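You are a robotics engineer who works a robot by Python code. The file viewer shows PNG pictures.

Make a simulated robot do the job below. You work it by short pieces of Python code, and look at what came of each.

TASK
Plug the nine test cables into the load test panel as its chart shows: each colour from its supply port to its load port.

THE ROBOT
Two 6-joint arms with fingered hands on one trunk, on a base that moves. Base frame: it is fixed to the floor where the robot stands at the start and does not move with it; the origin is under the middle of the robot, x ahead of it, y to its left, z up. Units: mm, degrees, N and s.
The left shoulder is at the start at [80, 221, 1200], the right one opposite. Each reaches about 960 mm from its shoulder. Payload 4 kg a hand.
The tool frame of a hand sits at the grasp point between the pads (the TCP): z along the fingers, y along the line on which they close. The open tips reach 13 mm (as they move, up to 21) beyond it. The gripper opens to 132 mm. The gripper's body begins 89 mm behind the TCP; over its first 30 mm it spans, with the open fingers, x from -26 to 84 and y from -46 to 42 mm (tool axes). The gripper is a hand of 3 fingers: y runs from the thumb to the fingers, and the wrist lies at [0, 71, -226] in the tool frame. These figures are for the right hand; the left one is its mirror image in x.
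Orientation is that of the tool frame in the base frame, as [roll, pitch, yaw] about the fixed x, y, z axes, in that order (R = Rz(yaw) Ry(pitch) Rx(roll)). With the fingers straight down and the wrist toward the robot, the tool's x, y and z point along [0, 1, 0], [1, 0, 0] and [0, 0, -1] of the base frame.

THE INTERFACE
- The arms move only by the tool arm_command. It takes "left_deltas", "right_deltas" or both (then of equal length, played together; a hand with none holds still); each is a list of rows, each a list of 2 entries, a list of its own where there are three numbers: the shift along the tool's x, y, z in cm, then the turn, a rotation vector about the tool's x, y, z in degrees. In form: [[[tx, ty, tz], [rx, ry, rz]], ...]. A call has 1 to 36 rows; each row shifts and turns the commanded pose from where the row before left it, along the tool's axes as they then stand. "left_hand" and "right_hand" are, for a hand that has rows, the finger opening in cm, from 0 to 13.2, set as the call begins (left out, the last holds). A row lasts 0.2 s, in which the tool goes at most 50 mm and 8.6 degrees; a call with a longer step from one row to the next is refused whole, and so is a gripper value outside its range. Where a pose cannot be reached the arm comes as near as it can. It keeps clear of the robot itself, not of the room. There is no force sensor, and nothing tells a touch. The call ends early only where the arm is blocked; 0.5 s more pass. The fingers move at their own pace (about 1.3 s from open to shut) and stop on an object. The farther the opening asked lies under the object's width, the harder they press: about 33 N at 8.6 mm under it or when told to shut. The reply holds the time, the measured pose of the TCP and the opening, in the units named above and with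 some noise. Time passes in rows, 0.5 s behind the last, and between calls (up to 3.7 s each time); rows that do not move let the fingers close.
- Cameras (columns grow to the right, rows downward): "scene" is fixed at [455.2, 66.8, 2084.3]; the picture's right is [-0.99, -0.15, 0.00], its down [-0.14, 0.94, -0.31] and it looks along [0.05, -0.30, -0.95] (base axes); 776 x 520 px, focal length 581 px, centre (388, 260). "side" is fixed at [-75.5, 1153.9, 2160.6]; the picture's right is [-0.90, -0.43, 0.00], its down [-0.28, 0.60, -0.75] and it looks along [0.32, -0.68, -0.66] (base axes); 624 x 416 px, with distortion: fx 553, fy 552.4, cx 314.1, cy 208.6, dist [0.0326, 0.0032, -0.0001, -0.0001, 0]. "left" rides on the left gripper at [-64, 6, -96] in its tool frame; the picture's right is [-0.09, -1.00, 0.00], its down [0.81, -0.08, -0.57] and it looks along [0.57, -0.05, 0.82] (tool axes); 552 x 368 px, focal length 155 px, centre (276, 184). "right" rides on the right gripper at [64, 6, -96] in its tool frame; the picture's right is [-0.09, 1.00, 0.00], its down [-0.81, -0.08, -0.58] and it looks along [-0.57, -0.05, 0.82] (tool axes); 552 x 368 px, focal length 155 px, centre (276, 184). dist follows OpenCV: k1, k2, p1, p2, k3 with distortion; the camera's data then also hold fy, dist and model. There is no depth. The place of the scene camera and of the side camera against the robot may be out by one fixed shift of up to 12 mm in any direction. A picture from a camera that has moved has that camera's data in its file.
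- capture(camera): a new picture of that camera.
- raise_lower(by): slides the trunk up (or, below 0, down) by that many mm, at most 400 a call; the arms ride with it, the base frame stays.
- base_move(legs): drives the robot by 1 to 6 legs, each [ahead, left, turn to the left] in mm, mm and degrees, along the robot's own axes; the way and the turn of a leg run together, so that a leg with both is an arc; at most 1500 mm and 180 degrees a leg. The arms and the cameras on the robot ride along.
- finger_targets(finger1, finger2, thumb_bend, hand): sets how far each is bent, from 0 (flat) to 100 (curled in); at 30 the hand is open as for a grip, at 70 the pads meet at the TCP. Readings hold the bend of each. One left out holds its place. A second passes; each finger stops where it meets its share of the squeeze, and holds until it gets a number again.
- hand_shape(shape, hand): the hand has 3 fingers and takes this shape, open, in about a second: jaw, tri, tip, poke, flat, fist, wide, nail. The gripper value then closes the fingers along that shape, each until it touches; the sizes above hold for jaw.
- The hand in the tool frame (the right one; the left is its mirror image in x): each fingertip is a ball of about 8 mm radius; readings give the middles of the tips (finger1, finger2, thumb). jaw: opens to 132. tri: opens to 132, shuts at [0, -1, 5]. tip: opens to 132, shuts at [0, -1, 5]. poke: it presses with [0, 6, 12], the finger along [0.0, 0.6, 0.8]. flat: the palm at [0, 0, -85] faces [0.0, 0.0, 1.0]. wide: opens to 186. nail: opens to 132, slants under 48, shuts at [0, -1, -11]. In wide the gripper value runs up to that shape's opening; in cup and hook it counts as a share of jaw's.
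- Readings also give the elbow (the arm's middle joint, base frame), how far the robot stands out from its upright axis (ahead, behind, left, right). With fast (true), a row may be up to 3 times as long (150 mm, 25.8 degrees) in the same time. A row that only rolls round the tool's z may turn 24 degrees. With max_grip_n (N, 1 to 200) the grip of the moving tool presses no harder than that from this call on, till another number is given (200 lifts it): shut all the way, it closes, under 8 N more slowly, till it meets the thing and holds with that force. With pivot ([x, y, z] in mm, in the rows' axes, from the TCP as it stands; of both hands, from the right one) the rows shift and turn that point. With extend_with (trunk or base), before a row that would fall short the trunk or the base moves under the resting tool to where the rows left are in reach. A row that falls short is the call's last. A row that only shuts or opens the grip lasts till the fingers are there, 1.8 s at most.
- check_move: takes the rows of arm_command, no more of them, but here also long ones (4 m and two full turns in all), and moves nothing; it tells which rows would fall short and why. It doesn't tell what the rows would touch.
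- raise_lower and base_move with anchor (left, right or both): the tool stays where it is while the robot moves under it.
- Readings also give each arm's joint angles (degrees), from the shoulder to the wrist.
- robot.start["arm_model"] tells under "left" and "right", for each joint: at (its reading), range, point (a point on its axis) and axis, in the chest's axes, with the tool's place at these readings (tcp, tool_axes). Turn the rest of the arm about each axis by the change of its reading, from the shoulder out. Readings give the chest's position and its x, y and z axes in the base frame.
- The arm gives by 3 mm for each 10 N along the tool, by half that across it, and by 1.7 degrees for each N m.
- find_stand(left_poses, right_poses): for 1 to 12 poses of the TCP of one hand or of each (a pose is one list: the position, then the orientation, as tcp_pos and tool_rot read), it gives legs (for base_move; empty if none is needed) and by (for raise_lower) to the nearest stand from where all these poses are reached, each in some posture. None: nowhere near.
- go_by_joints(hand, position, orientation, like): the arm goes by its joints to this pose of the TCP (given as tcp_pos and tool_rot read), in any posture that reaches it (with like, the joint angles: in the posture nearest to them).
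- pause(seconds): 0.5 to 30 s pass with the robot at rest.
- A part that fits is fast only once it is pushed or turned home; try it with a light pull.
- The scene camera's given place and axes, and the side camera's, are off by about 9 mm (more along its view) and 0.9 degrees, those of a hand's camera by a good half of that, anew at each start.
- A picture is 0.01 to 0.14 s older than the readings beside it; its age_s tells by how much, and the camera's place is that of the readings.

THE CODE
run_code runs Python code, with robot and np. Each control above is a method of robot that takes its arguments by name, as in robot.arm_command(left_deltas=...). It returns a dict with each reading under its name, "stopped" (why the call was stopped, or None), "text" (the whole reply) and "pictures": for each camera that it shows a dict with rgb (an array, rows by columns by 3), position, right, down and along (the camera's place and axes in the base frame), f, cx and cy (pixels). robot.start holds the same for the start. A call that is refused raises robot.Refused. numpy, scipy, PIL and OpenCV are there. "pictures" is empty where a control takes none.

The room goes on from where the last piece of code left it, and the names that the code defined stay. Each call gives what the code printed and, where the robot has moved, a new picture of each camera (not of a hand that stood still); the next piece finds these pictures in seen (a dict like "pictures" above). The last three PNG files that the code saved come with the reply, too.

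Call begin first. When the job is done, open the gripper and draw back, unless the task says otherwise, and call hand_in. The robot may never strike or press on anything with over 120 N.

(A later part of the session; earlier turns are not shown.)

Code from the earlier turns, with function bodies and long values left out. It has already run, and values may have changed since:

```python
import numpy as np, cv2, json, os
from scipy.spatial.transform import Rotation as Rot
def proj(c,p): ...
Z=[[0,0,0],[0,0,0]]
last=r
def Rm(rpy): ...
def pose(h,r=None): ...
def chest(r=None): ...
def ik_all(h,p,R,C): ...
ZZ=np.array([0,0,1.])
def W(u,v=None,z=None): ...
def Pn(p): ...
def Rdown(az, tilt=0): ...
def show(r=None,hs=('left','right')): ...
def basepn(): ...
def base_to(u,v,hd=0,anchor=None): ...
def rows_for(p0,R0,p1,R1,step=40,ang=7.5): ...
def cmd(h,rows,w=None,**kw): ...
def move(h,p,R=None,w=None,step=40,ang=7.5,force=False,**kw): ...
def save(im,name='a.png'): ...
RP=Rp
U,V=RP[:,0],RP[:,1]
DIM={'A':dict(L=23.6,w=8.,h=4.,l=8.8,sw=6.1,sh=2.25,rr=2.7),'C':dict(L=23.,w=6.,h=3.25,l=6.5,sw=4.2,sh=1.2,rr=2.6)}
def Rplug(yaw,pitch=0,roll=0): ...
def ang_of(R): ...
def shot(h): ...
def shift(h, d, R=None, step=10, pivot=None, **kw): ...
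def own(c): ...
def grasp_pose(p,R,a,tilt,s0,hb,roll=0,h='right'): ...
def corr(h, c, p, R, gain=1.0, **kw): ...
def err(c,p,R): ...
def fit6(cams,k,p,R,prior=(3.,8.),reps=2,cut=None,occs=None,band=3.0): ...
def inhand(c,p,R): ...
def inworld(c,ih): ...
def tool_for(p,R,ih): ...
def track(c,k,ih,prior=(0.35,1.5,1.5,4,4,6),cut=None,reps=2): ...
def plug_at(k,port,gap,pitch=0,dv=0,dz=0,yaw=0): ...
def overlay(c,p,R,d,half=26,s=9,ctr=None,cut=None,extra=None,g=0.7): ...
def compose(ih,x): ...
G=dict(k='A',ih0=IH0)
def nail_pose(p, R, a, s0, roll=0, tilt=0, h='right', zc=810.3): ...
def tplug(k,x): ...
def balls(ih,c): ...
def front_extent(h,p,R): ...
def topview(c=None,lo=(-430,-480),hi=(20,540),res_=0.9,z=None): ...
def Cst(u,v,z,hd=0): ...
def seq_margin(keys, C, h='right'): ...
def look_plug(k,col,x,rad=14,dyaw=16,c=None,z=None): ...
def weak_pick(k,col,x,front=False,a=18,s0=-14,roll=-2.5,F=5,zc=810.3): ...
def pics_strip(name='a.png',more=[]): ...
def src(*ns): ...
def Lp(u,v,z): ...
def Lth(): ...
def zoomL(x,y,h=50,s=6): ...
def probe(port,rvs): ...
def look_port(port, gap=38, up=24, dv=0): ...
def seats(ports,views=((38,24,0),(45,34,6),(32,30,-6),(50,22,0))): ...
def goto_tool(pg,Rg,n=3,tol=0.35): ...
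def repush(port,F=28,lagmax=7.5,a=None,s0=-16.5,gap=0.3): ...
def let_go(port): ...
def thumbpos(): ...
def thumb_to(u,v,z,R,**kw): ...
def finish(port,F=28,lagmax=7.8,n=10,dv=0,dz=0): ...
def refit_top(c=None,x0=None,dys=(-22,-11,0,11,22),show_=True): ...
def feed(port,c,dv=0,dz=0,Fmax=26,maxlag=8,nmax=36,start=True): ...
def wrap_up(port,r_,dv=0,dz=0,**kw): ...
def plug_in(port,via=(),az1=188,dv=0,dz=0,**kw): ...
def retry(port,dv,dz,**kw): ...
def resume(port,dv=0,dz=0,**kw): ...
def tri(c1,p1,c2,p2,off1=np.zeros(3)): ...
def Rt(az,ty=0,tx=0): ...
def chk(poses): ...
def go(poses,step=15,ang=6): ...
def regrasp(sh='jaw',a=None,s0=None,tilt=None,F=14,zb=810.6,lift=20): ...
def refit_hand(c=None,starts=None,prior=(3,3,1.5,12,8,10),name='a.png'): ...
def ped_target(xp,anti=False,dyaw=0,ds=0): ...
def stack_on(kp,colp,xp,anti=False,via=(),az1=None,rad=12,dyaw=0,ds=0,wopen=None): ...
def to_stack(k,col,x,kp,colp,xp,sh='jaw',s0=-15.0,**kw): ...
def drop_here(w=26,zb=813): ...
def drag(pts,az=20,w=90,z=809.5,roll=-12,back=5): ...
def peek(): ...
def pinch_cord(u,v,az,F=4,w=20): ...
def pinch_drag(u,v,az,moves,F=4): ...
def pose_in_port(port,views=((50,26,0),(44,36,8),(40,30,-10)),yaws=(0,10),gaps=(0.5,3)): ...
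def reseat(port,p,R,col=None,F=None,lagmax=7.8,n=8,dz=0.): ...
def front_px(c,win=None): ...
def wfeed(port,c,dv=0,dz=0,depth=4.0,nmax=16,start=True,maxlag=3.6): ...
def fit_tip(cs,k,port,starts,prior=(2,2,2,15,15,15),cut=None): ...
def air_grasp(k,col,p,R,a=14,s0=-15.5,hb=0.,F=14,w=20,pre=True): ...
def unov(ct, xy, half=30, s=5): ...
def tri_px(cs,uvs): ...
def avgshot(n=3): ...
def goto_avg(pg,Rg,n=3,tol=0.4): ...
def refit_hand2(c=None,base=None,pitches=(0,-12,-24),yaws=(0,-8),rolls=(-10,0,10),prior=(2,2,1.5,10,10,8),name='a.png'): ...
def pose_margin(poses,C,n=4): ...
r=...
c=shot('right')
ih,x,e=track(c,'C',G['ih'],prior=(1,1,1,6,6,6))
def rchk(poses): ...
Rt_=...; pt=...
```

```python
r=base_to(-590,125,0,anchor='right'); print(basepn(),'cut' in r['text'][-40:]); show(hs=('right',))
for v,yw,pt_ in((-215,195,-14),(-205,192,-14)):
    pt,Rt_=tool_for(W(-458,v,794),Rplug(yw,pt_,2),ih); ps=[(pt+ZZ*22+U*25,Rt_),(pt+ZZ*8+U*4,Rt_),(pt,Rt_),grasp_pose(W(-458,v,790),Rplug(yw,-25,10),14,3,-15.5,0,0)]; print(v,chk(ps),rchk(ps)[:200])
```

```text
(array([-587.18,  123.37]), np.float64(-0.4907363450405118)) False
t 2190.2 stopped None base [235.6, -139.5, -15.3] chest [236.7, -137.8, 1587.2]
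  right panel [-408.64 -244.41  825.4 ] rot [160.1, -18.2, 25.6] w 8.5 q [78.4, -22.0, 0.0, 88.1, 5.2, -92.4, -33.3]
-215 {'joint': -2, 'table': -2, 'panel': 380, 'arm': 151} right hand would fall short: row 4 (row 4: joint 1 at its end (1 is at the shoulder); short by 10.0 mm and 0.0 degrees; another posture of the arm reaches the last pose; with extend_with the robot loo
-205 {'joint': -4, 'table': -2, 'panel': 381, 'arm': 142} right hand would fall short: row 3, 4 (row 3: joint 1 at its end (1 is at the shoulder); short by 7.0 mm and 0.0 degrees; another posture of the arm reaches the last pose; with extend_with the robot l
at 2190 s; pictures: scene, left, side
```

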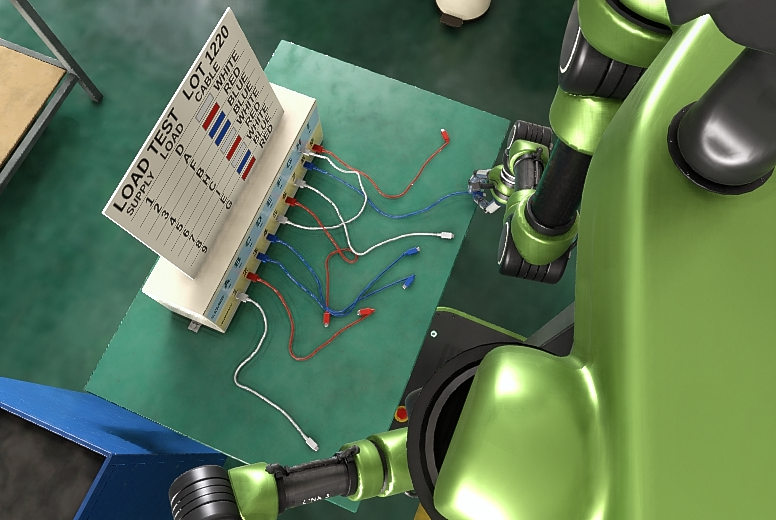

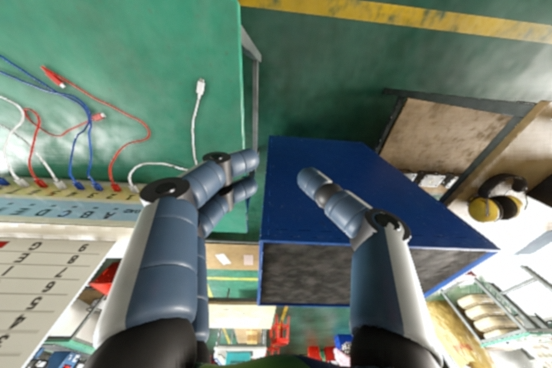

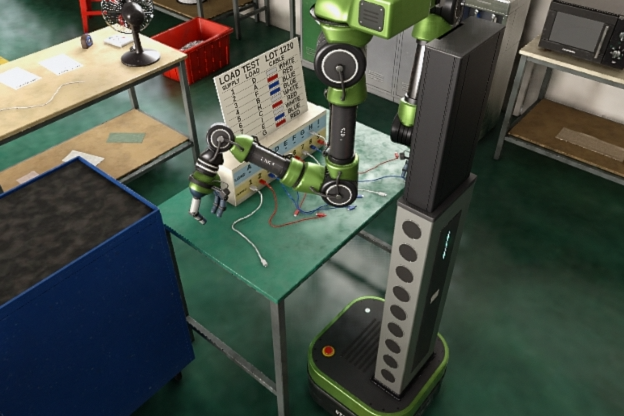

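```python
r=base_to(-618,158,0,anchor='right'); print(basepn(),'cut' in r['text'][-40:])
v,yw,pt_=-215,195,-14
pt,Rt_=tool_for(W(-457,v,794),Rplug(yw,pt_,2),ih); ps=[(pt+ZZ*22+U*25,Rt_),(pt+ZZ*8+U*4,Rt_),(pt,Rt_)]; gp=grasp_pose(W(-458,v,790),Rplug(yw,-25,10),14,3,-15.5,0,0); t_=rchk(ps+[gp]); print(chk(ps+[gp]),t_[:200])
if 'short' not in t_:
    go(ps[:2],step=10); c=shot('right'); corr('right',c,pt,Rt_); cmd('right',[Z]*10); c=shot('right'); save(topview(c,lo=(-520,-330),hi=(-300,-70),res_=0.35),'a.png')
```

```text
(array([-620.62,  160.25]), np.float64(-0.09073634504051142)) False
{'joint': 14, 'table': -2, 'panel': 378, 'arm': 174} every row is in reach
right fingertips at the last pose, as now bent (base frame): [[304.0, -503.0, 806.0], [283.0, -510.0, 796.0], [290.0, -486.0, 797.0]]
at 2197 s; pictures: scene, right, left, side, a.png
```

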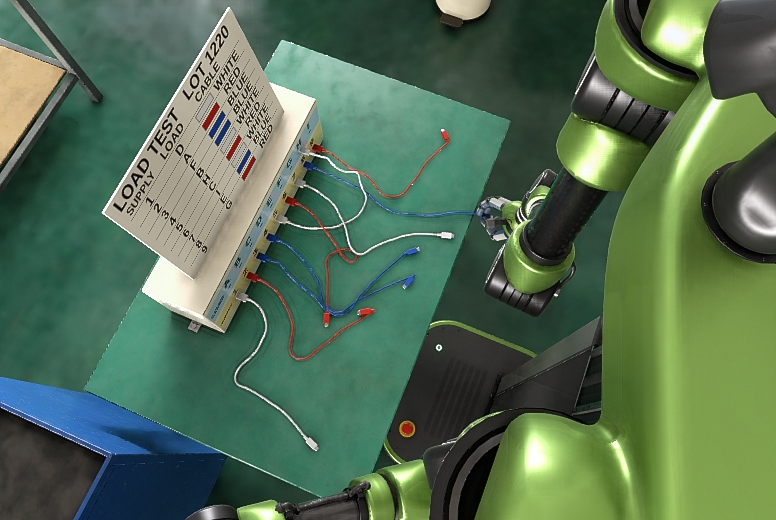

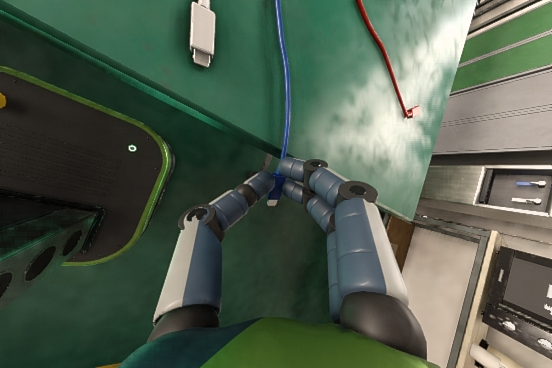

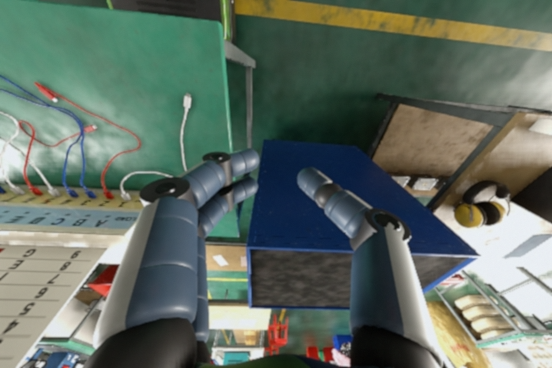

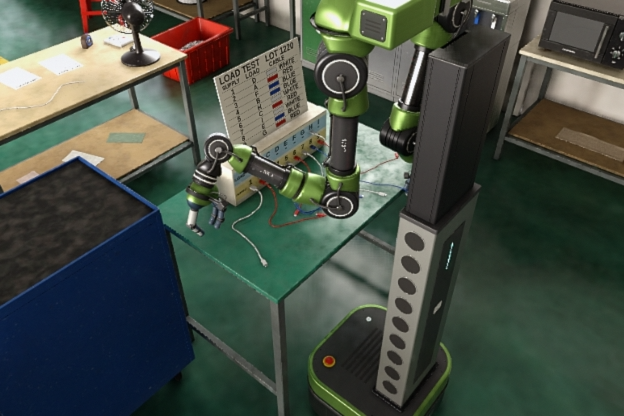

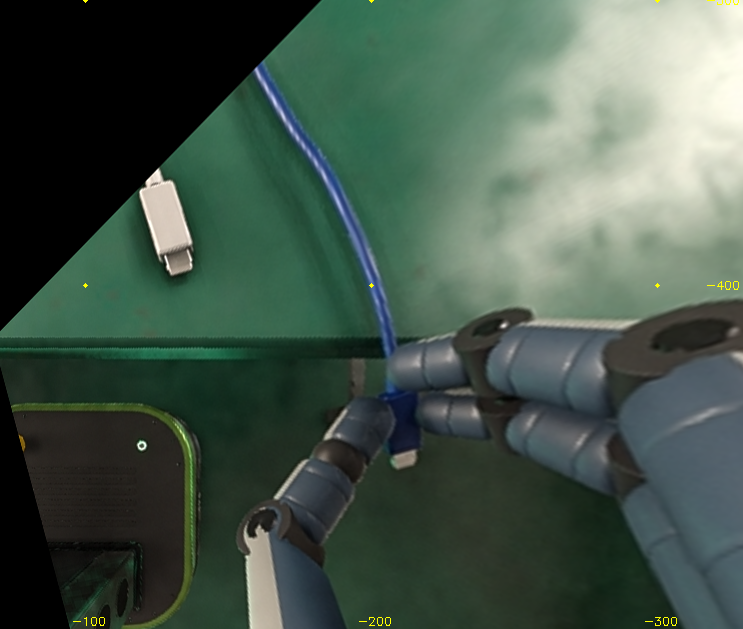

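```python
cmd('right',[Z],w=40,max_grip_n=30); c=shot('right'); shift('right',ZZ*25,step=10); cmd('right',[Z],w=56); cs=[]
for u,v,z,az,ty in ((-446,-212,822,29,0),(-464,-222,820,29,15),(-456,-232,822,0,8),(-456,-200,822,60,10)):
    ps=[(W(u,v,z),Rt(az,ty))]
    if 'short' in rchk(ps): print('skip',u,v); continue
    go(ps,step=25); cs.append(shot('right'))
best=[]
for pt_ in(-15,-30):
  for rl in(-15,10):
    R=Rplug(195,pt_,rl); p=W(-435,-209,797)+R@[23,0,0]; p,R,x,e=fit6(cs,'C',p,R,prior=(4,20),occs=[own(q) for q in cs],reps=4); best.append((e,p,R)); print(round(e,2),Pn(p),ang_of(R))
e,pb,Rb=min(best,key=lambda t:t[0]); save(np.hstack([overlay(q,pb,Rb,DIM['C'],half=24,s=6) for q in cs]),'a.png')
```

```text
0.78 [-454.63 -217.47  785.93] [-159.37  -25.54    9.71]
0.77 [-454.73 -217.48  785.58] [-159.34  -25.44   10.21]
0.77 [-454.69 -217.49  785.78] [-159.29  -25.42    9.92]
0.77 [-454.76 -217.53  785.46] [-159.28  -25.48    9.8 ]
at 2208 s; pictures: scene, right, side, a.png
```

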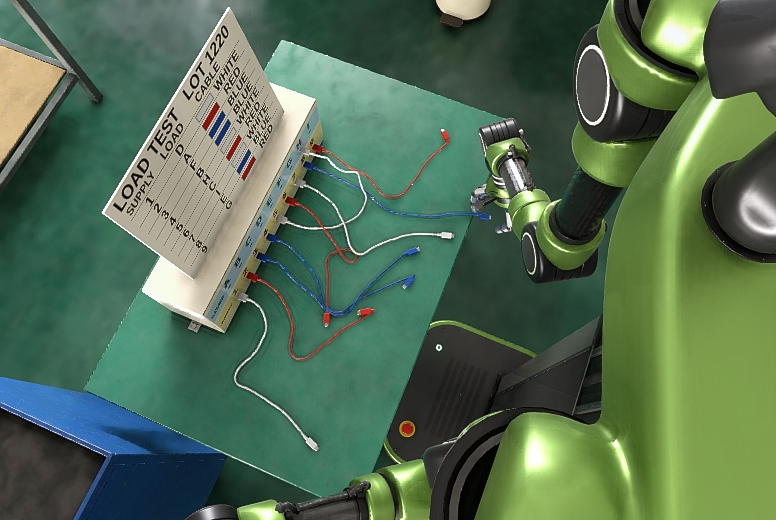

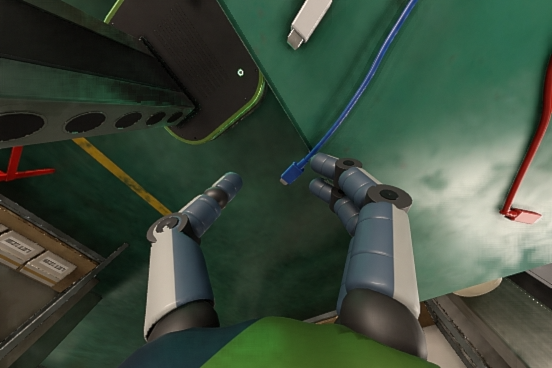

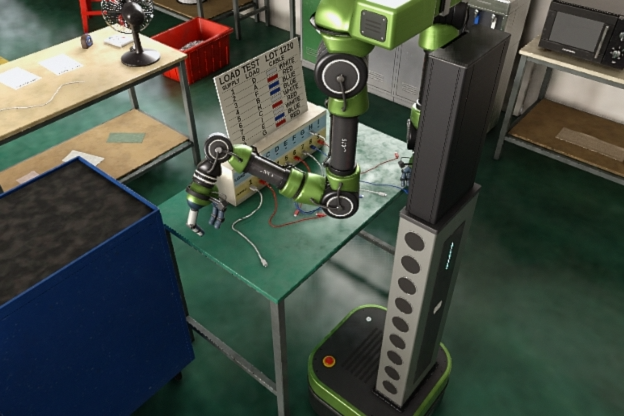

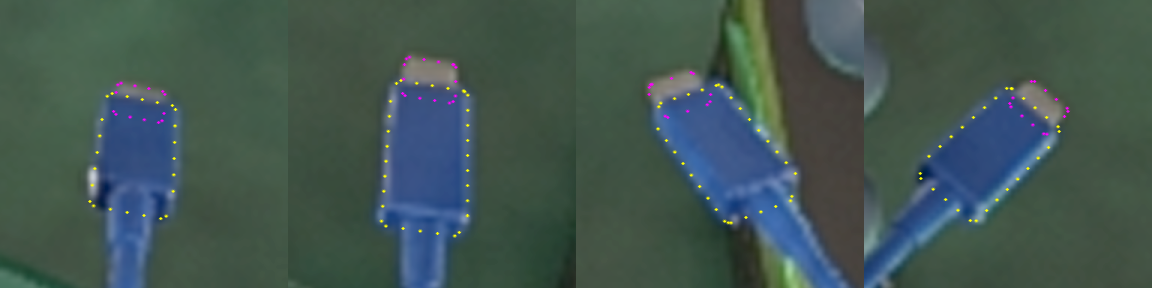

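```python
pg,Rg=grasp_pose(pb,Rb,14,3,-15,-0.5,0); ps=[(pg+Rb@[4,0,25],Rg),(pg+Rb@[3,0,8],Rg),(pg,Rg)]; t_=rchk(ps); print(chk(ps),t_[:200]); assert 'short' not in t_
go(ps[:1],step=20); cmd('right',[Z],w=18); c=shot('right'); corr('right',c,*ps[1]); c=shot('right'); e1=err(c,*ps[1])
p2,R2,x,e=fit6([c],'C',pb,Rb,prior=(1,1,1,3,3,3),occs=[own(c)]); print('seen',x,e,e1)
shift('right',Rb@([-3,0,-8]+np.array([0,0.8*x[1],0]))-0.8*RP@e1[:3],step=4); c=shot('right'); print(err(c,pg,Rg))
p2,R2,x,e=fit6([c],'C',pb,Rb,prior=(1,1,1,3,3,3),occs=[own(c)]); print('moved',x,e); ih0=inhand(c,p2,R2); print(balls(ih0,c))
save(overlay(c,p2,R2,DIM['C'],half=30,s=6),'a.png')
```

```text
{'joint': 10, 'table': -8, 'panel': 383, 'arm': 217} every row is in reach
right fingertips at the last pose, as now bent (base frame): [[314.0, -528.0, 806.0], [293.0, -536.0, 798.0], [284.0, -464.0, 786.0]]
seen [-0.49  0.35 -0.22  0.87 -0.16  1.21] 0.8341981398942938 [ 0.34  0.26 -0.34  0.11  0.3   0.09]
[-3.99 -1.64  3.86 -0.23 -0.16 -0.51]
moved [ 0.42  0.42 -0.21 -1.48  1.34 -1.84] 0.7448534450716708
[[-34.25   7.75   4.6 ]
 [-12.36  16.92   5.06]
 [-14.15 -18.64   4.36]]
at 2214 s; pictures: scene, right, side, a.png
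```

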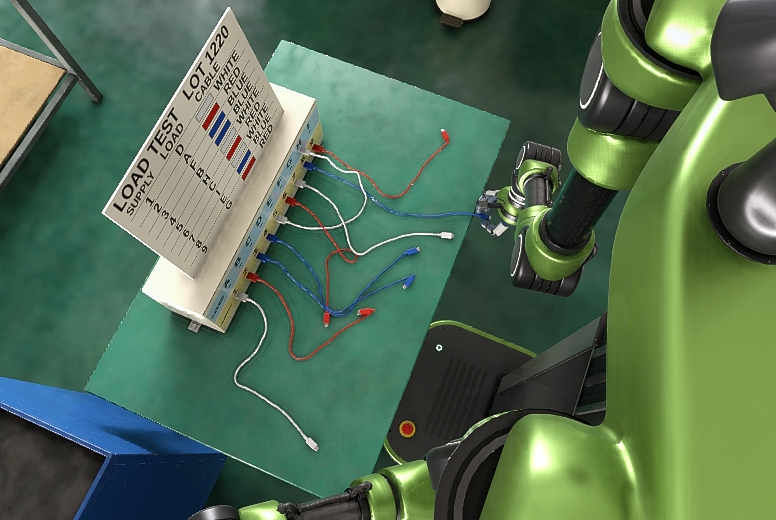

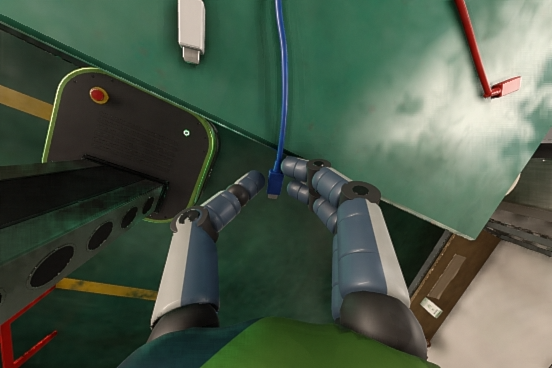

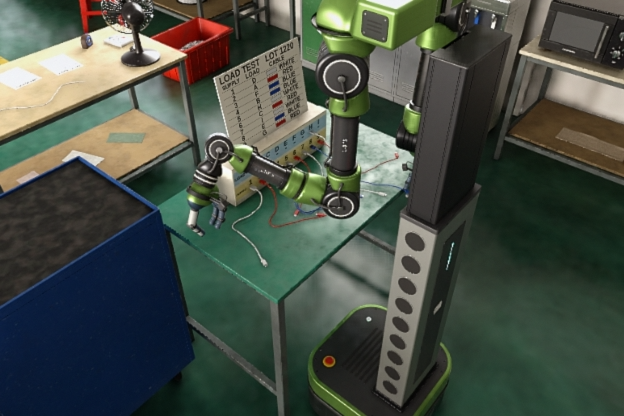

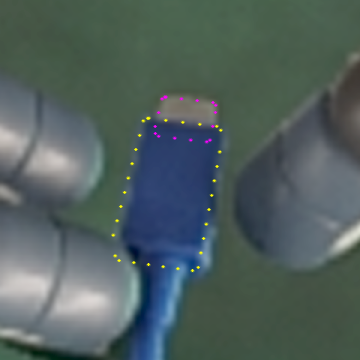

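```python
shift('right',Rb@[5,0,12],step=6); c=shot('right'); p2,R2,x,e=fit6([c],'C',pb,Rb,prior=(1,1,1,3,3,3),occs=[own(c)]); print('seen',x,e)
pb=pb+Rb@[0,x[1],0]
pg,Rg=grasp_pose(pb,Rb,8,3,-9.0,-0.2,0); cmd('right',[Z],w=17.5)
corr('right',c,pg+Rb@[3,0,5],Rg); c=shot('right'); e1=err(c,pg+Rb@[3,0,5],Rg)
shift('right',Rb@[-3,0,-5]-0.7*RP@e1[:3],step=4); c=shot('right'); print(e1,err(c,pg,Rg))
p2,R2,x,e=fit6([c],'C',pb,Rb,prior=(1,1,1,3,3,3),occs=[own(c)]); print('moved',x,e); ih0=inhand(c,p2,R2); print(balls(ih0,c))
save(overlay(c,p2,R2,DIM['C'],half=30,s=6),'a.png')
```

```text
seen [-0.34  0.07 -0.23  0.51  0.07  0.77] 0.7776753239850297
[-1.1  -0.01 -0.46  0.09 -0.35  0.27] [-1.42 -0.31  0.5  -0.04 -0.32  0.07]
moved [-0.21 -0.59  0.24 -1.66  1.04 -0.76] 0.7212412961279223
[[-26.78  12.95  -1.07]
 [ -4.91  16.92   0.88]
 [-10.8  -18.2    0.08]]
at 2218 s; pictures: scene, right, side, a.png
```

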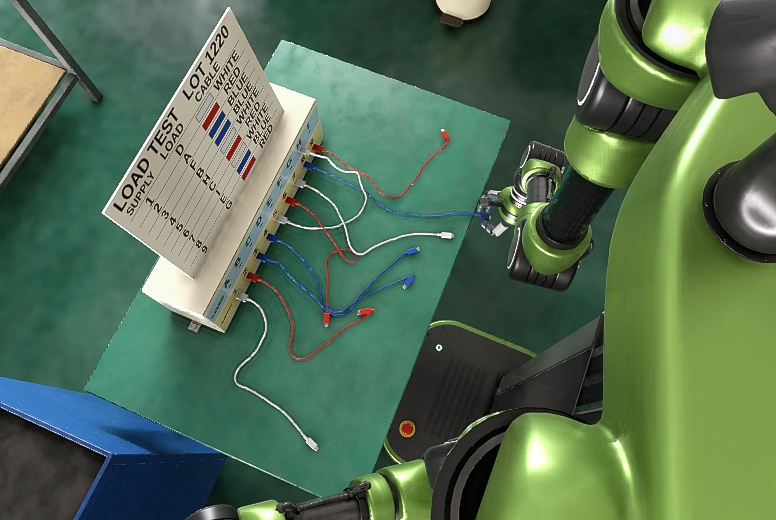

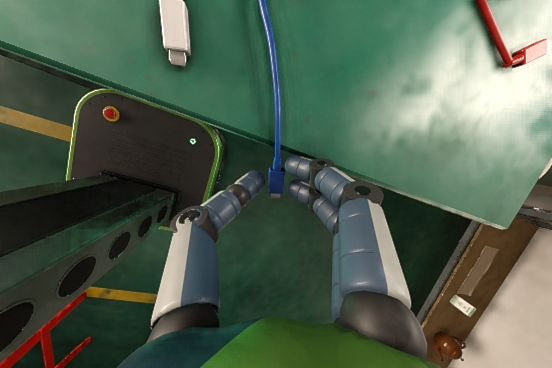

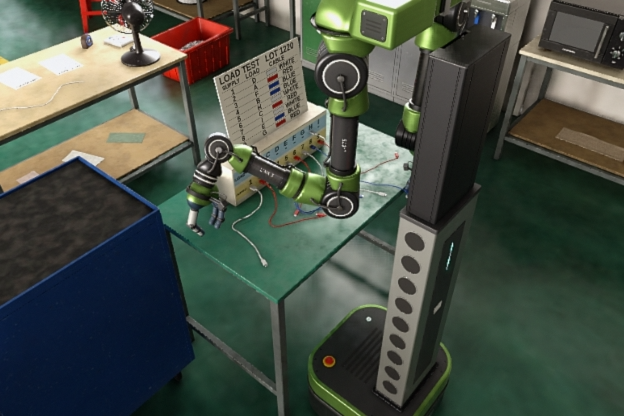

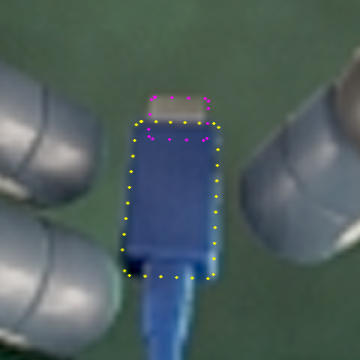

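```python
shift('right',Rb@[-1.6,-0.3,0]); c=shot('right'); p2,R2,x,e=fit6([c],'C',pb,Rb,prior=(1,1,1,3,3,3),occs=[own(c)]); ih0=inhand(c,p2,R2); print(balls(ih0,c).ravel())
cmd('right',[Z,Z],w=0,max_grip_n=6); cmd('right',[Z,Z],max_grip_n=14); c2=shot('right')
shift('right',ZZ*25,step=8); shift('right',ZZ*10+U*20,step=8); c3=shot('right')
G.clear(); G.update(k='C',col='b',ih0=ih0,front=False); ih,xx,e=track(c3,'C',ih0,prior=(0.7,2,1.5,5,4,8)); G['ih']=G['fit']=ih; G['pics']=[c,c2,c3]
print('w',last['right_grip_width'],'fit',xx,round(e,2),'balls',balls(ih,c3).ravel()); pics_strip()
print(front_extent('right',*tool_for(*plug_at('C','E',-6.5,1),ih)))
```

```text
[-26.84  12.94  -1.08  -4.99  16.74   1.32 -11.08 -18.32  -0.14]
w 5.3 fit [ 0.65 -0.32  0.49  0.98  7.32  2.54] 0.89 balls [-27.05   8.18  -3.92  -3.5   10.99   1.83 -13.42  -8.47   1.17]
[ -9.27  -0.7    0.32 -16.2  -12.59]
at 2223 s; pictures: scene, right, side, a.png
```

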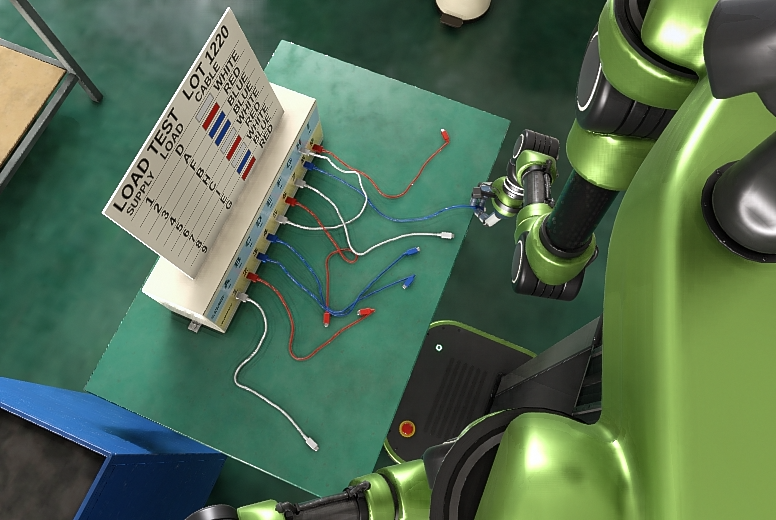

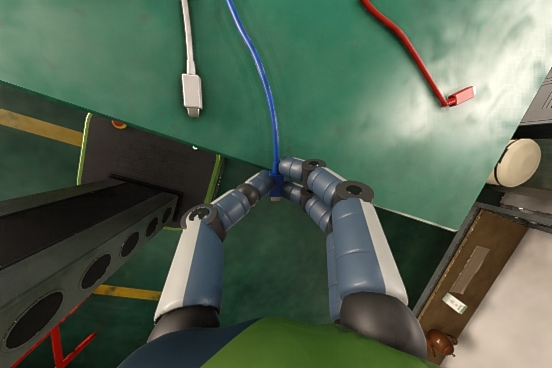

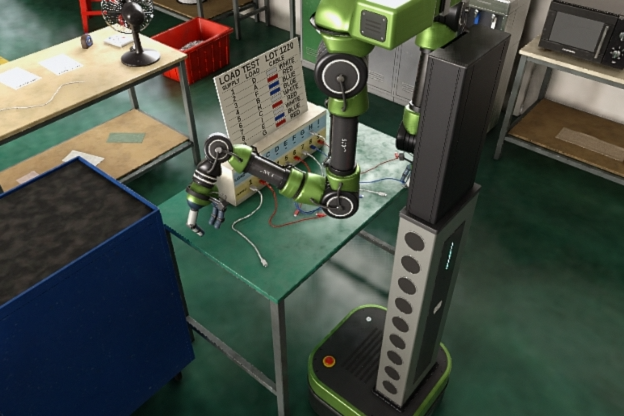

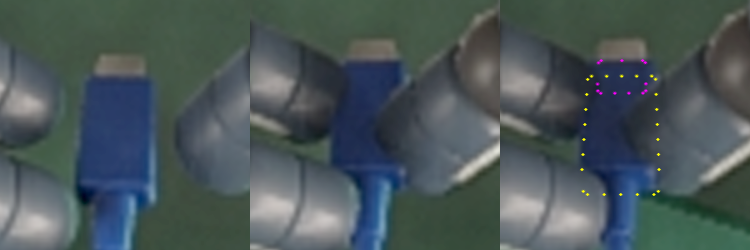

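```python
def refit_hand3(c=None,base=None,starts=None,prior=(3,2,3,10,10,8),name='a.png'):
    c=c or shot('right'); k=G['k']; best=[]; base=base or G['ih0']
    for s in starts:
        ih2,x,e=track(c,k,compose(base,np.array(s,float)),prior=prior,reps=3); best.append((e,ih2))
    best.sort(key=lambda t:t[0])
    for e,ih in best[:5]: print(round(e,3),base[1].T@(ih[0]-base[0]),np.degrees(Rot.from_matrix(base[1].T@ih[1]).as_rotvec()))
    ih=best[0][1]; ctr=proj(c,inworld(c,ih)[0]+inworld(c,ih)[1]@[-10,0,0]); save(np.hstack([overlay(c,*inworld(c,ih),d,half=28,s=8,ctr=ctr,g=0.5) for d in(None,DIM[k])]),name); print('balls',balls(ih,c).ravel(),'world',ang_of(inworld(c,ih)[1])); return ih
ih=refit_hand3(starts=[(dx,0,dz,rl,0,0) for dx,dz in((3.5,0),(2,2),(0,4.5)) for rl in(-15,0,15)]); print(last['right_fingertips'])
```

```text
0.666 [ 4.22  0.5  -0.2 ] [-3.64 -0.48 -0.21]
0.671 [ 3.95 -0.11  0.11] [-5.93 -3.13 -1.07]
0.675 [ 4.22  0.48 -0.25] [ 0.9  -2.51  0.21]
0.784 [3.32 0.37 0.77] [1.74 0.7  2.04]
0.811 [ 2.56 -0.16  1.54] [-5.42  0.22 -1.19]
balls [-31.35   6.55  -0.19  -7.39  10.26   2.62 -16.4   -9.63   1.64] world [-159.61  -27.06    3.31]
[[12.1, 9.4, 5.1], [-12.3, 9.7, 4.5], [-0.5, -8.6, 2.6]]
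at 2223 s; pictures: a.png
```

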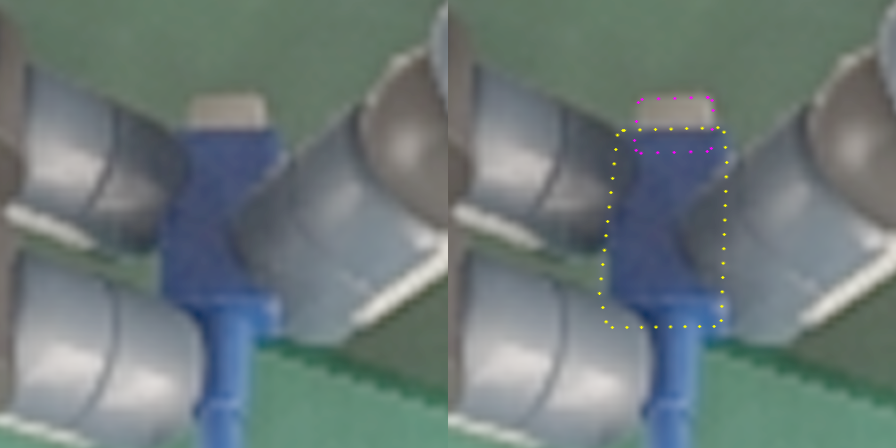

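```python
c=shot('right'); cam_in=G['ih0'][1].T@(c['tR'].T@(c['position']-c['tp'])-G['ih0'][0]); d=(np.array([-6,0,0])-cam_in); d/=np.linalg.norm(d); print(d)
for t in(-3,0,3,6,9,12):
    s=np.r_[np.array([4.2,0.4,-0.2])+d*t,0,0,0]; ih2,x,e=track(c,'C',compose(G['ih0'],s),prior=(0.25,1,0.25,8,8,6),reps=2); print(t,round(e,3),G['ih0'][1].T@(ih2[0]-G['ih0'][0]),x[3:],balls(ih2,c).ravel())
```

```text
[ 0.65  0.06 -0.76]
-3 0.903 [2.28 0.24 1.71] [0.19 2.18 3.23] [-28.83   8.52  -3.92  -4.82  10.98  -0.24 -15.01  -8.36  -0.33]
0 0.693 [ 4.25  0.45 -0.2 ] [-3.1   0.23 -0.49] [-31.41   6.45  -0.65  -7.51  10.29   2.43 -16.41  -9.65   1.53]
3 0.652 [ 6.15  0.63 -2.21] [-3.15 -1.46 -0.61] [-33.28   6.06   2.33  -9.3    9.96   4.7  -18.17 -10.     4.05]
6 0.623 [ 8.13  0.69 -4.34] [-1.58 -2.22 -0.64] [-35.15   5.94   4.8  -11.15   9.94   6.75 -20.   -10.05   6.76]
9 0.61 [10.08  0.81 -6.18] [-3.86 -4.49 -1.14] [-36.77   5.13   8.39 -12.74   9.27   9.55 -21.43 -10.78   9.12]
12 0.619 [11.99  1.   -8.14] [-3.83 -6.27 -1.37] [-38.2    4.58  11.66 -14.17   8.84  12.07 -22.77 -11.25  11.92]
at 2223 s; pictures: none, as the robot has not moved
```

```python
s=np.r_[np.array([4.2,0.4,-0.2])+d*7.5,0,0,0]; ih,x,e=track(c,'C',compose(G['ih0'],s),prior=(0.25,1,0.25,8,8,6),reps=2); G['ih']=ih
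pt,Rt_=tool_for(W(-392,-240,803.2),Rplug(205),ih); ps=[(pt+ZZ*22,Rt_),(pt+ZZ*8,Rt_)]; t_=rchk(ps); print(chk(ps),t_[:150]); assert 'short' not in t_
print([Pn(pt+Rt_@t) for t in np.array(last['right_fingertips'])])
go(ps,step=10,ang=5); c=shot('right'); corr('right',c,pt+ZZ*0.8,Rt_); cmd('right',[Z]*15); cmd('right',[Z],w=22,max_grip_n=30); shift('right',ZZ*32); 
c,xb2,s_,e=look_plug('C','b',np.array([-392.,-240,205])); print(xb2,s_,e); save(topview(c,lo=(-440,-330),hi=(-250,-70),res_=0.35),'a.png')
```

```text
{'joint': 10, 'table': 7, 'panel': 293, 'arm': 231} every row is in reach
right fingertips at the last pose, as now bent (base frame): [[368.0, -539.0, 818.0], [345.0, -547.0, 819.0], [350.0, -525.0, 81
[array([-357.88, -228.82,  810.14]), array([-377.99, -242.6 ,  811.41]), array([-378.45, -220.75,  811.02])]
[-385.33 -241.98  226.63] 1.1554419 0.7055627760354299
at 2232 s; pictures: scene, right, side, a.png
```

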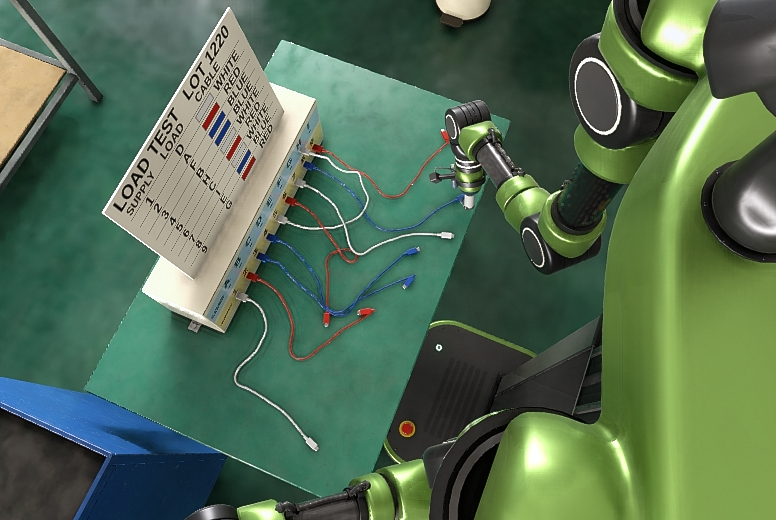

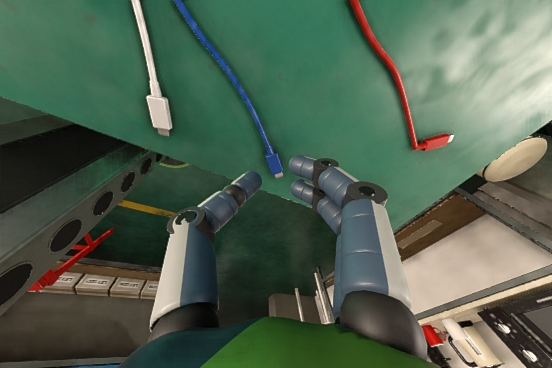

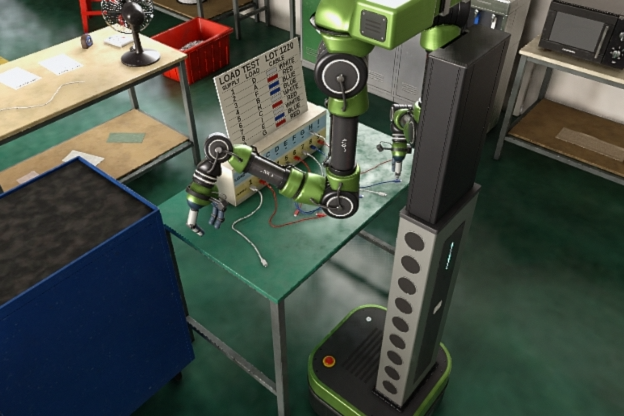

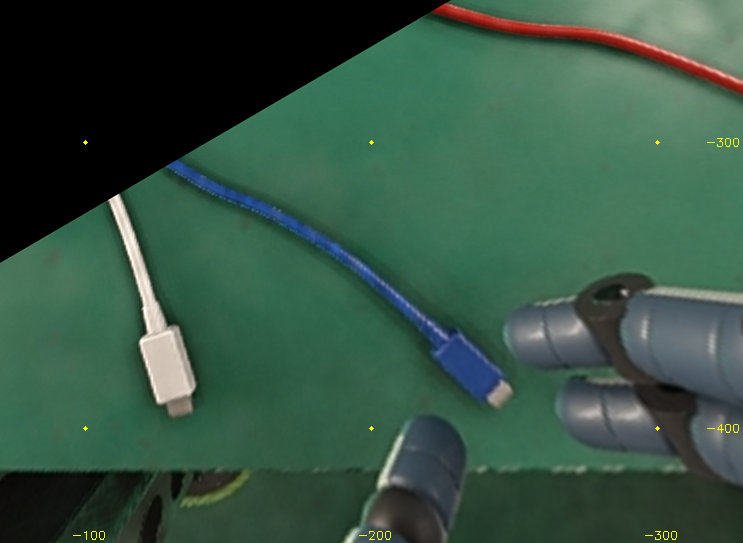

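```python
shift('right',U*30,step=15); base_to(-560,60,0); show(hs=('right',))
pg,Rg=nail_pose(*tplug('C',[-389,-130,197]),18,-14,-2.5)
ps=[(W(-360,-190,845),Rdown(37)),(pg+ZZ*30,Rg),(pg,Rg)]; print(chk(ps),rchk(ps)[:300])
```

```text
t 2235.0 stopped None base [246.4, -209.0, -14.9] chest [247.7, -206.7, 1587.0]
  right panel [-282.38 -326.05  847.6 ] rot [173.7, 1.6, 19.4] w 22.6 q [41.4, -8.2, 0.0, 82.4, 7.0, -107.4, 14.8]
{'joint': 8, 'table': -9, 'panel': 218, 'arm': 262} right hand would fall short: row 5, 6 (row 5: the arm would meet the robot's body; short by 23.0 mm and 1.0 degrees; another posture of the arm reaches the last pose; with extend_with the robot looks for a place from which the rows are in reach)
right fingertips at the last pose, as now bent (base f
at 2235 s; pictures: scene, right, left, side
```

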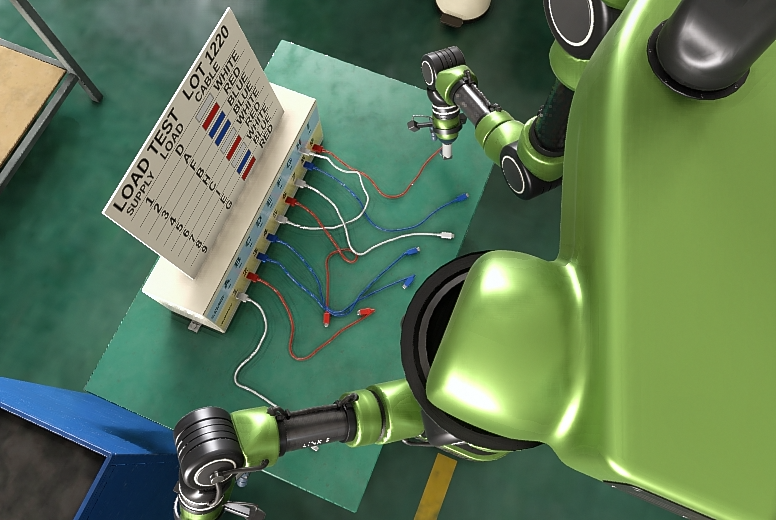

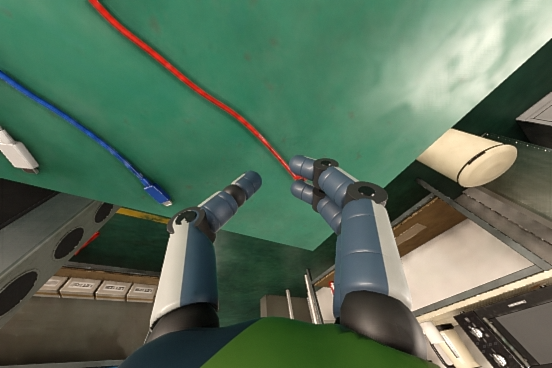

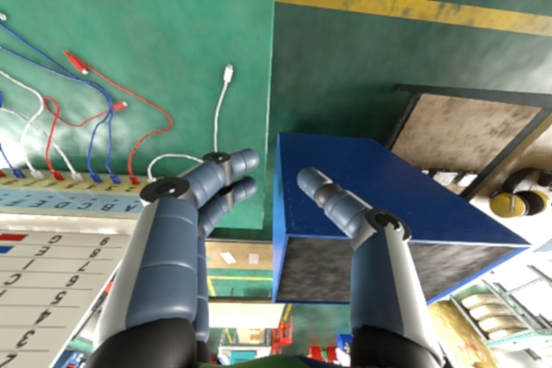

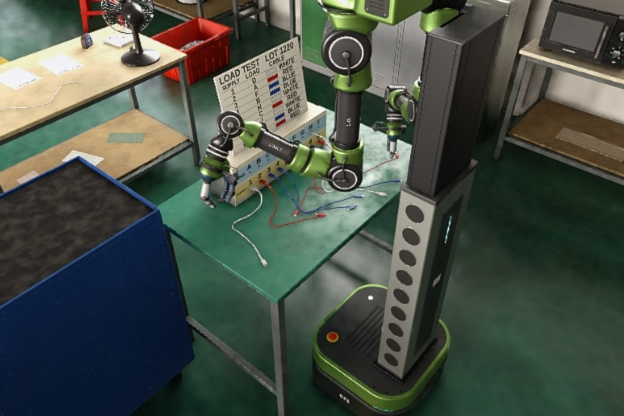

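```python
def elbow_gap(p,R,C):
    o=[t[1] for t in ik_all('right',p,R,C) if t[1][5]<0 and abs(t[1][0])<107]
    if not o: return -99
    q=o[0]; r=373*np.sin(np.radians(q[1]+ (0)))+0; a=-np.radians(q[0]); x,y=76+r*np.cos(a),-221+r*np.sin(a)
    return np.hypot(max(x+80,0),max(-100-y,0)),x,y
print(last['right_elbow'],Pn(last['right_elbow'])[:2]-basepn()[0],elbow_gap(*pose('right'),chest()))
print(elbow_gap(W(-406.3,-243.6,826),Rm([160.1,-18.2,25.5]),Cst(-623.5,58,1586)), elbow_gap(pg,Rg,chest()))
keys=[(-375,-125,845,35),(-375,-125,800,35),(-370,-230,830,65),(-340,-270,834,110),(-270,-290,860,160),(-150,-240,950,188),(-20,-200,920,190)]
for u in (-590,-620,-650,-680):
    print(u,[(round(seq_margin(keys,Cst(u,v,1586,0))),round(elbow_gap(pg,Rg,Cst(u,v,1586))[0])) for v in (-80,-40,0,40,80)])
```

```text
[259.4, -431.0, 1208.0] [  69.31 -211.3 ] (np.float64(146.69847911435065), np.float64(37.39067560460409), np.float64(-187.9765483271433))
(np.float64(60.34184106560859), np.float64(-19.65815893439141), np.float64(-69.59958210568695)) (np.float64(95.25739288125948), np.float64(-72.64647246124846), np.float64(-194.9731358399387))
-590 [(6, 188), (7, 171), (8, 147), (7, 119), (6, 96)]
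-620 [(5, 180), (6, 165), (8, 147), (6, 128), (6, 114)]
-650 [(5, 179), (6, 167), (7, 153), (6, 141), (5, 134)]
-680 [(-99, 184), (-99, 175), (-99, 166), (-99, 159), (4, 157)]
at 2235 s; pictures: none, as the robot has not moved
```

```python
move('right',W(-280,-200,860),Rdown(36)); base_to(-610,-20,0); print(basepn())
ps=[(pg+ZZ*45,Rg),(pg,Rg)]; t_=rchk(ps); print(chk(ps),t_[:200]); assert 'short' not in t_
ok=weak_pick('C','w',np.array([-389.,-130,197])); print(ok); pics_strip()
```

```text
(array([-610.72,  -16.08]), np.float64(-0.19073634504051107))
{'joint': 8, 'table': -9, 'panel': 256, 'arm': 290} every row is in reach
right fingertips at the last pose, as now bent (base frame): [[400.0, -445.0, 792.0], [377.0, -454.0, 791.0], [374.0, -412.0, 794.0]]
pick [-388.48 -131.79  198.73] sc 1.28 z 0.4 [-0.04 -0.12  0.55] w 6.0 6.3 fit [ 0.52 -0.01  1.03  0.88  0.84  6.27] 0.77
True
at 2249 s; pictures: scene, right, left, side, a.png
```

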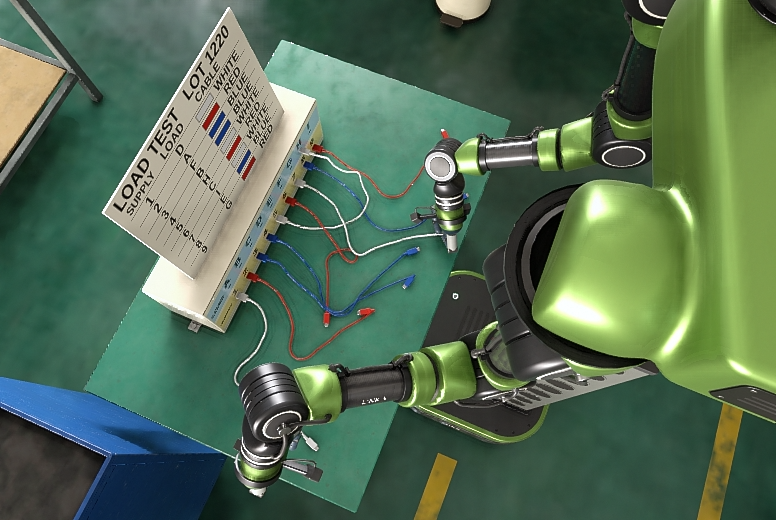

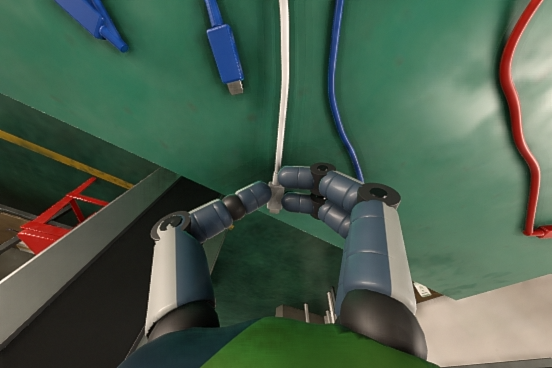

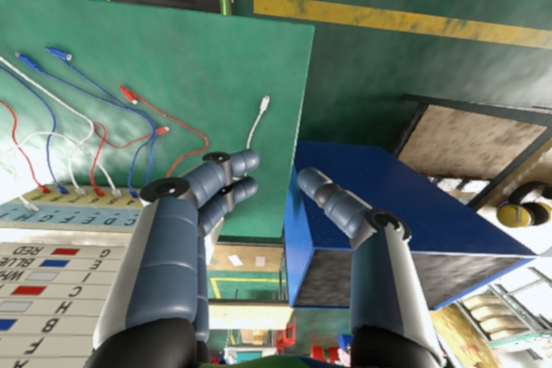

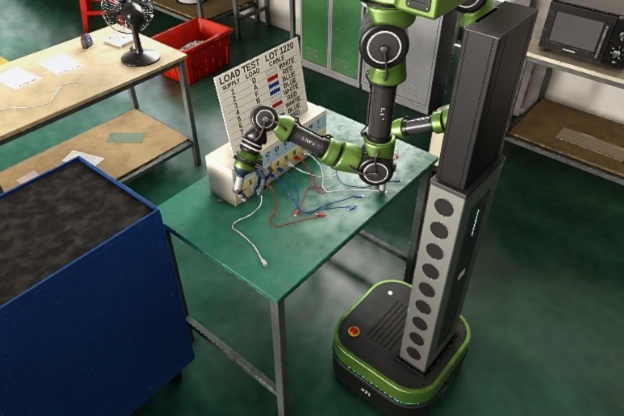

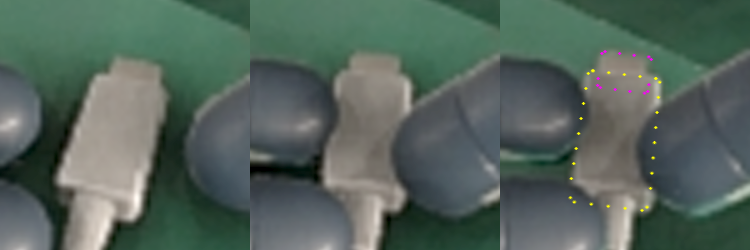

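```python
ok=stack_on('C','b',xb2,via=[W(-360,-180,826)]); print(ok); save(np.hstack(G['spics']))
```

```text
[(np.float64(0.95), [-390.0, -236.5, 211.3]), (np.float64(0.95), [-391.3, -235.9, 209.3]), (np.float64(0.95), [-391.2, -235.8, 209.1]), (np.float64(1.03), [-389.1, -242.4, 222.4])]
6d [-0.28 -0.18 -0.03 20.61 12.99 -0.42] 0.81
stack: pedestal [-385.09 -241.64  227.08] sc 1.31 err [-0.12 -0.06  1.08] on top [-390.03 -236.49  211.27] [ 0.03 -3.96] dyaw -16 tilt [20.61 12.99 -0.42] 0.95
False
at 2256 s; pictures: scene, right, side, a.png
```

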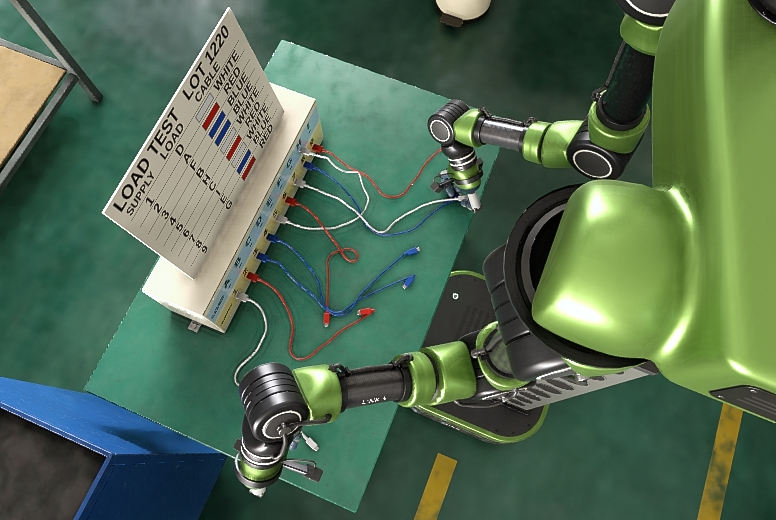

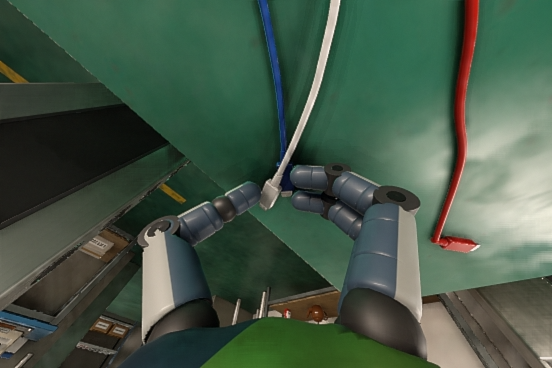

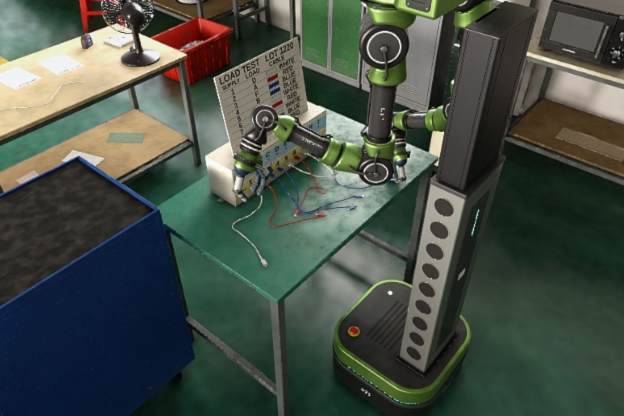

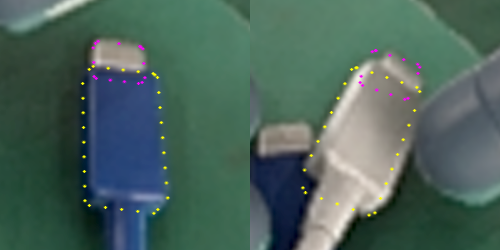

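```python
shift('right',ZZ*22,step=8); cmd('right',[Z],w=44); c=shot('right'); save(topview(c,lo=(-430,-310),hi=(-280,-130),res_=0.22),'a.png')
```

```text
at 2259 s; pictures: scene, right, side, a.png
```

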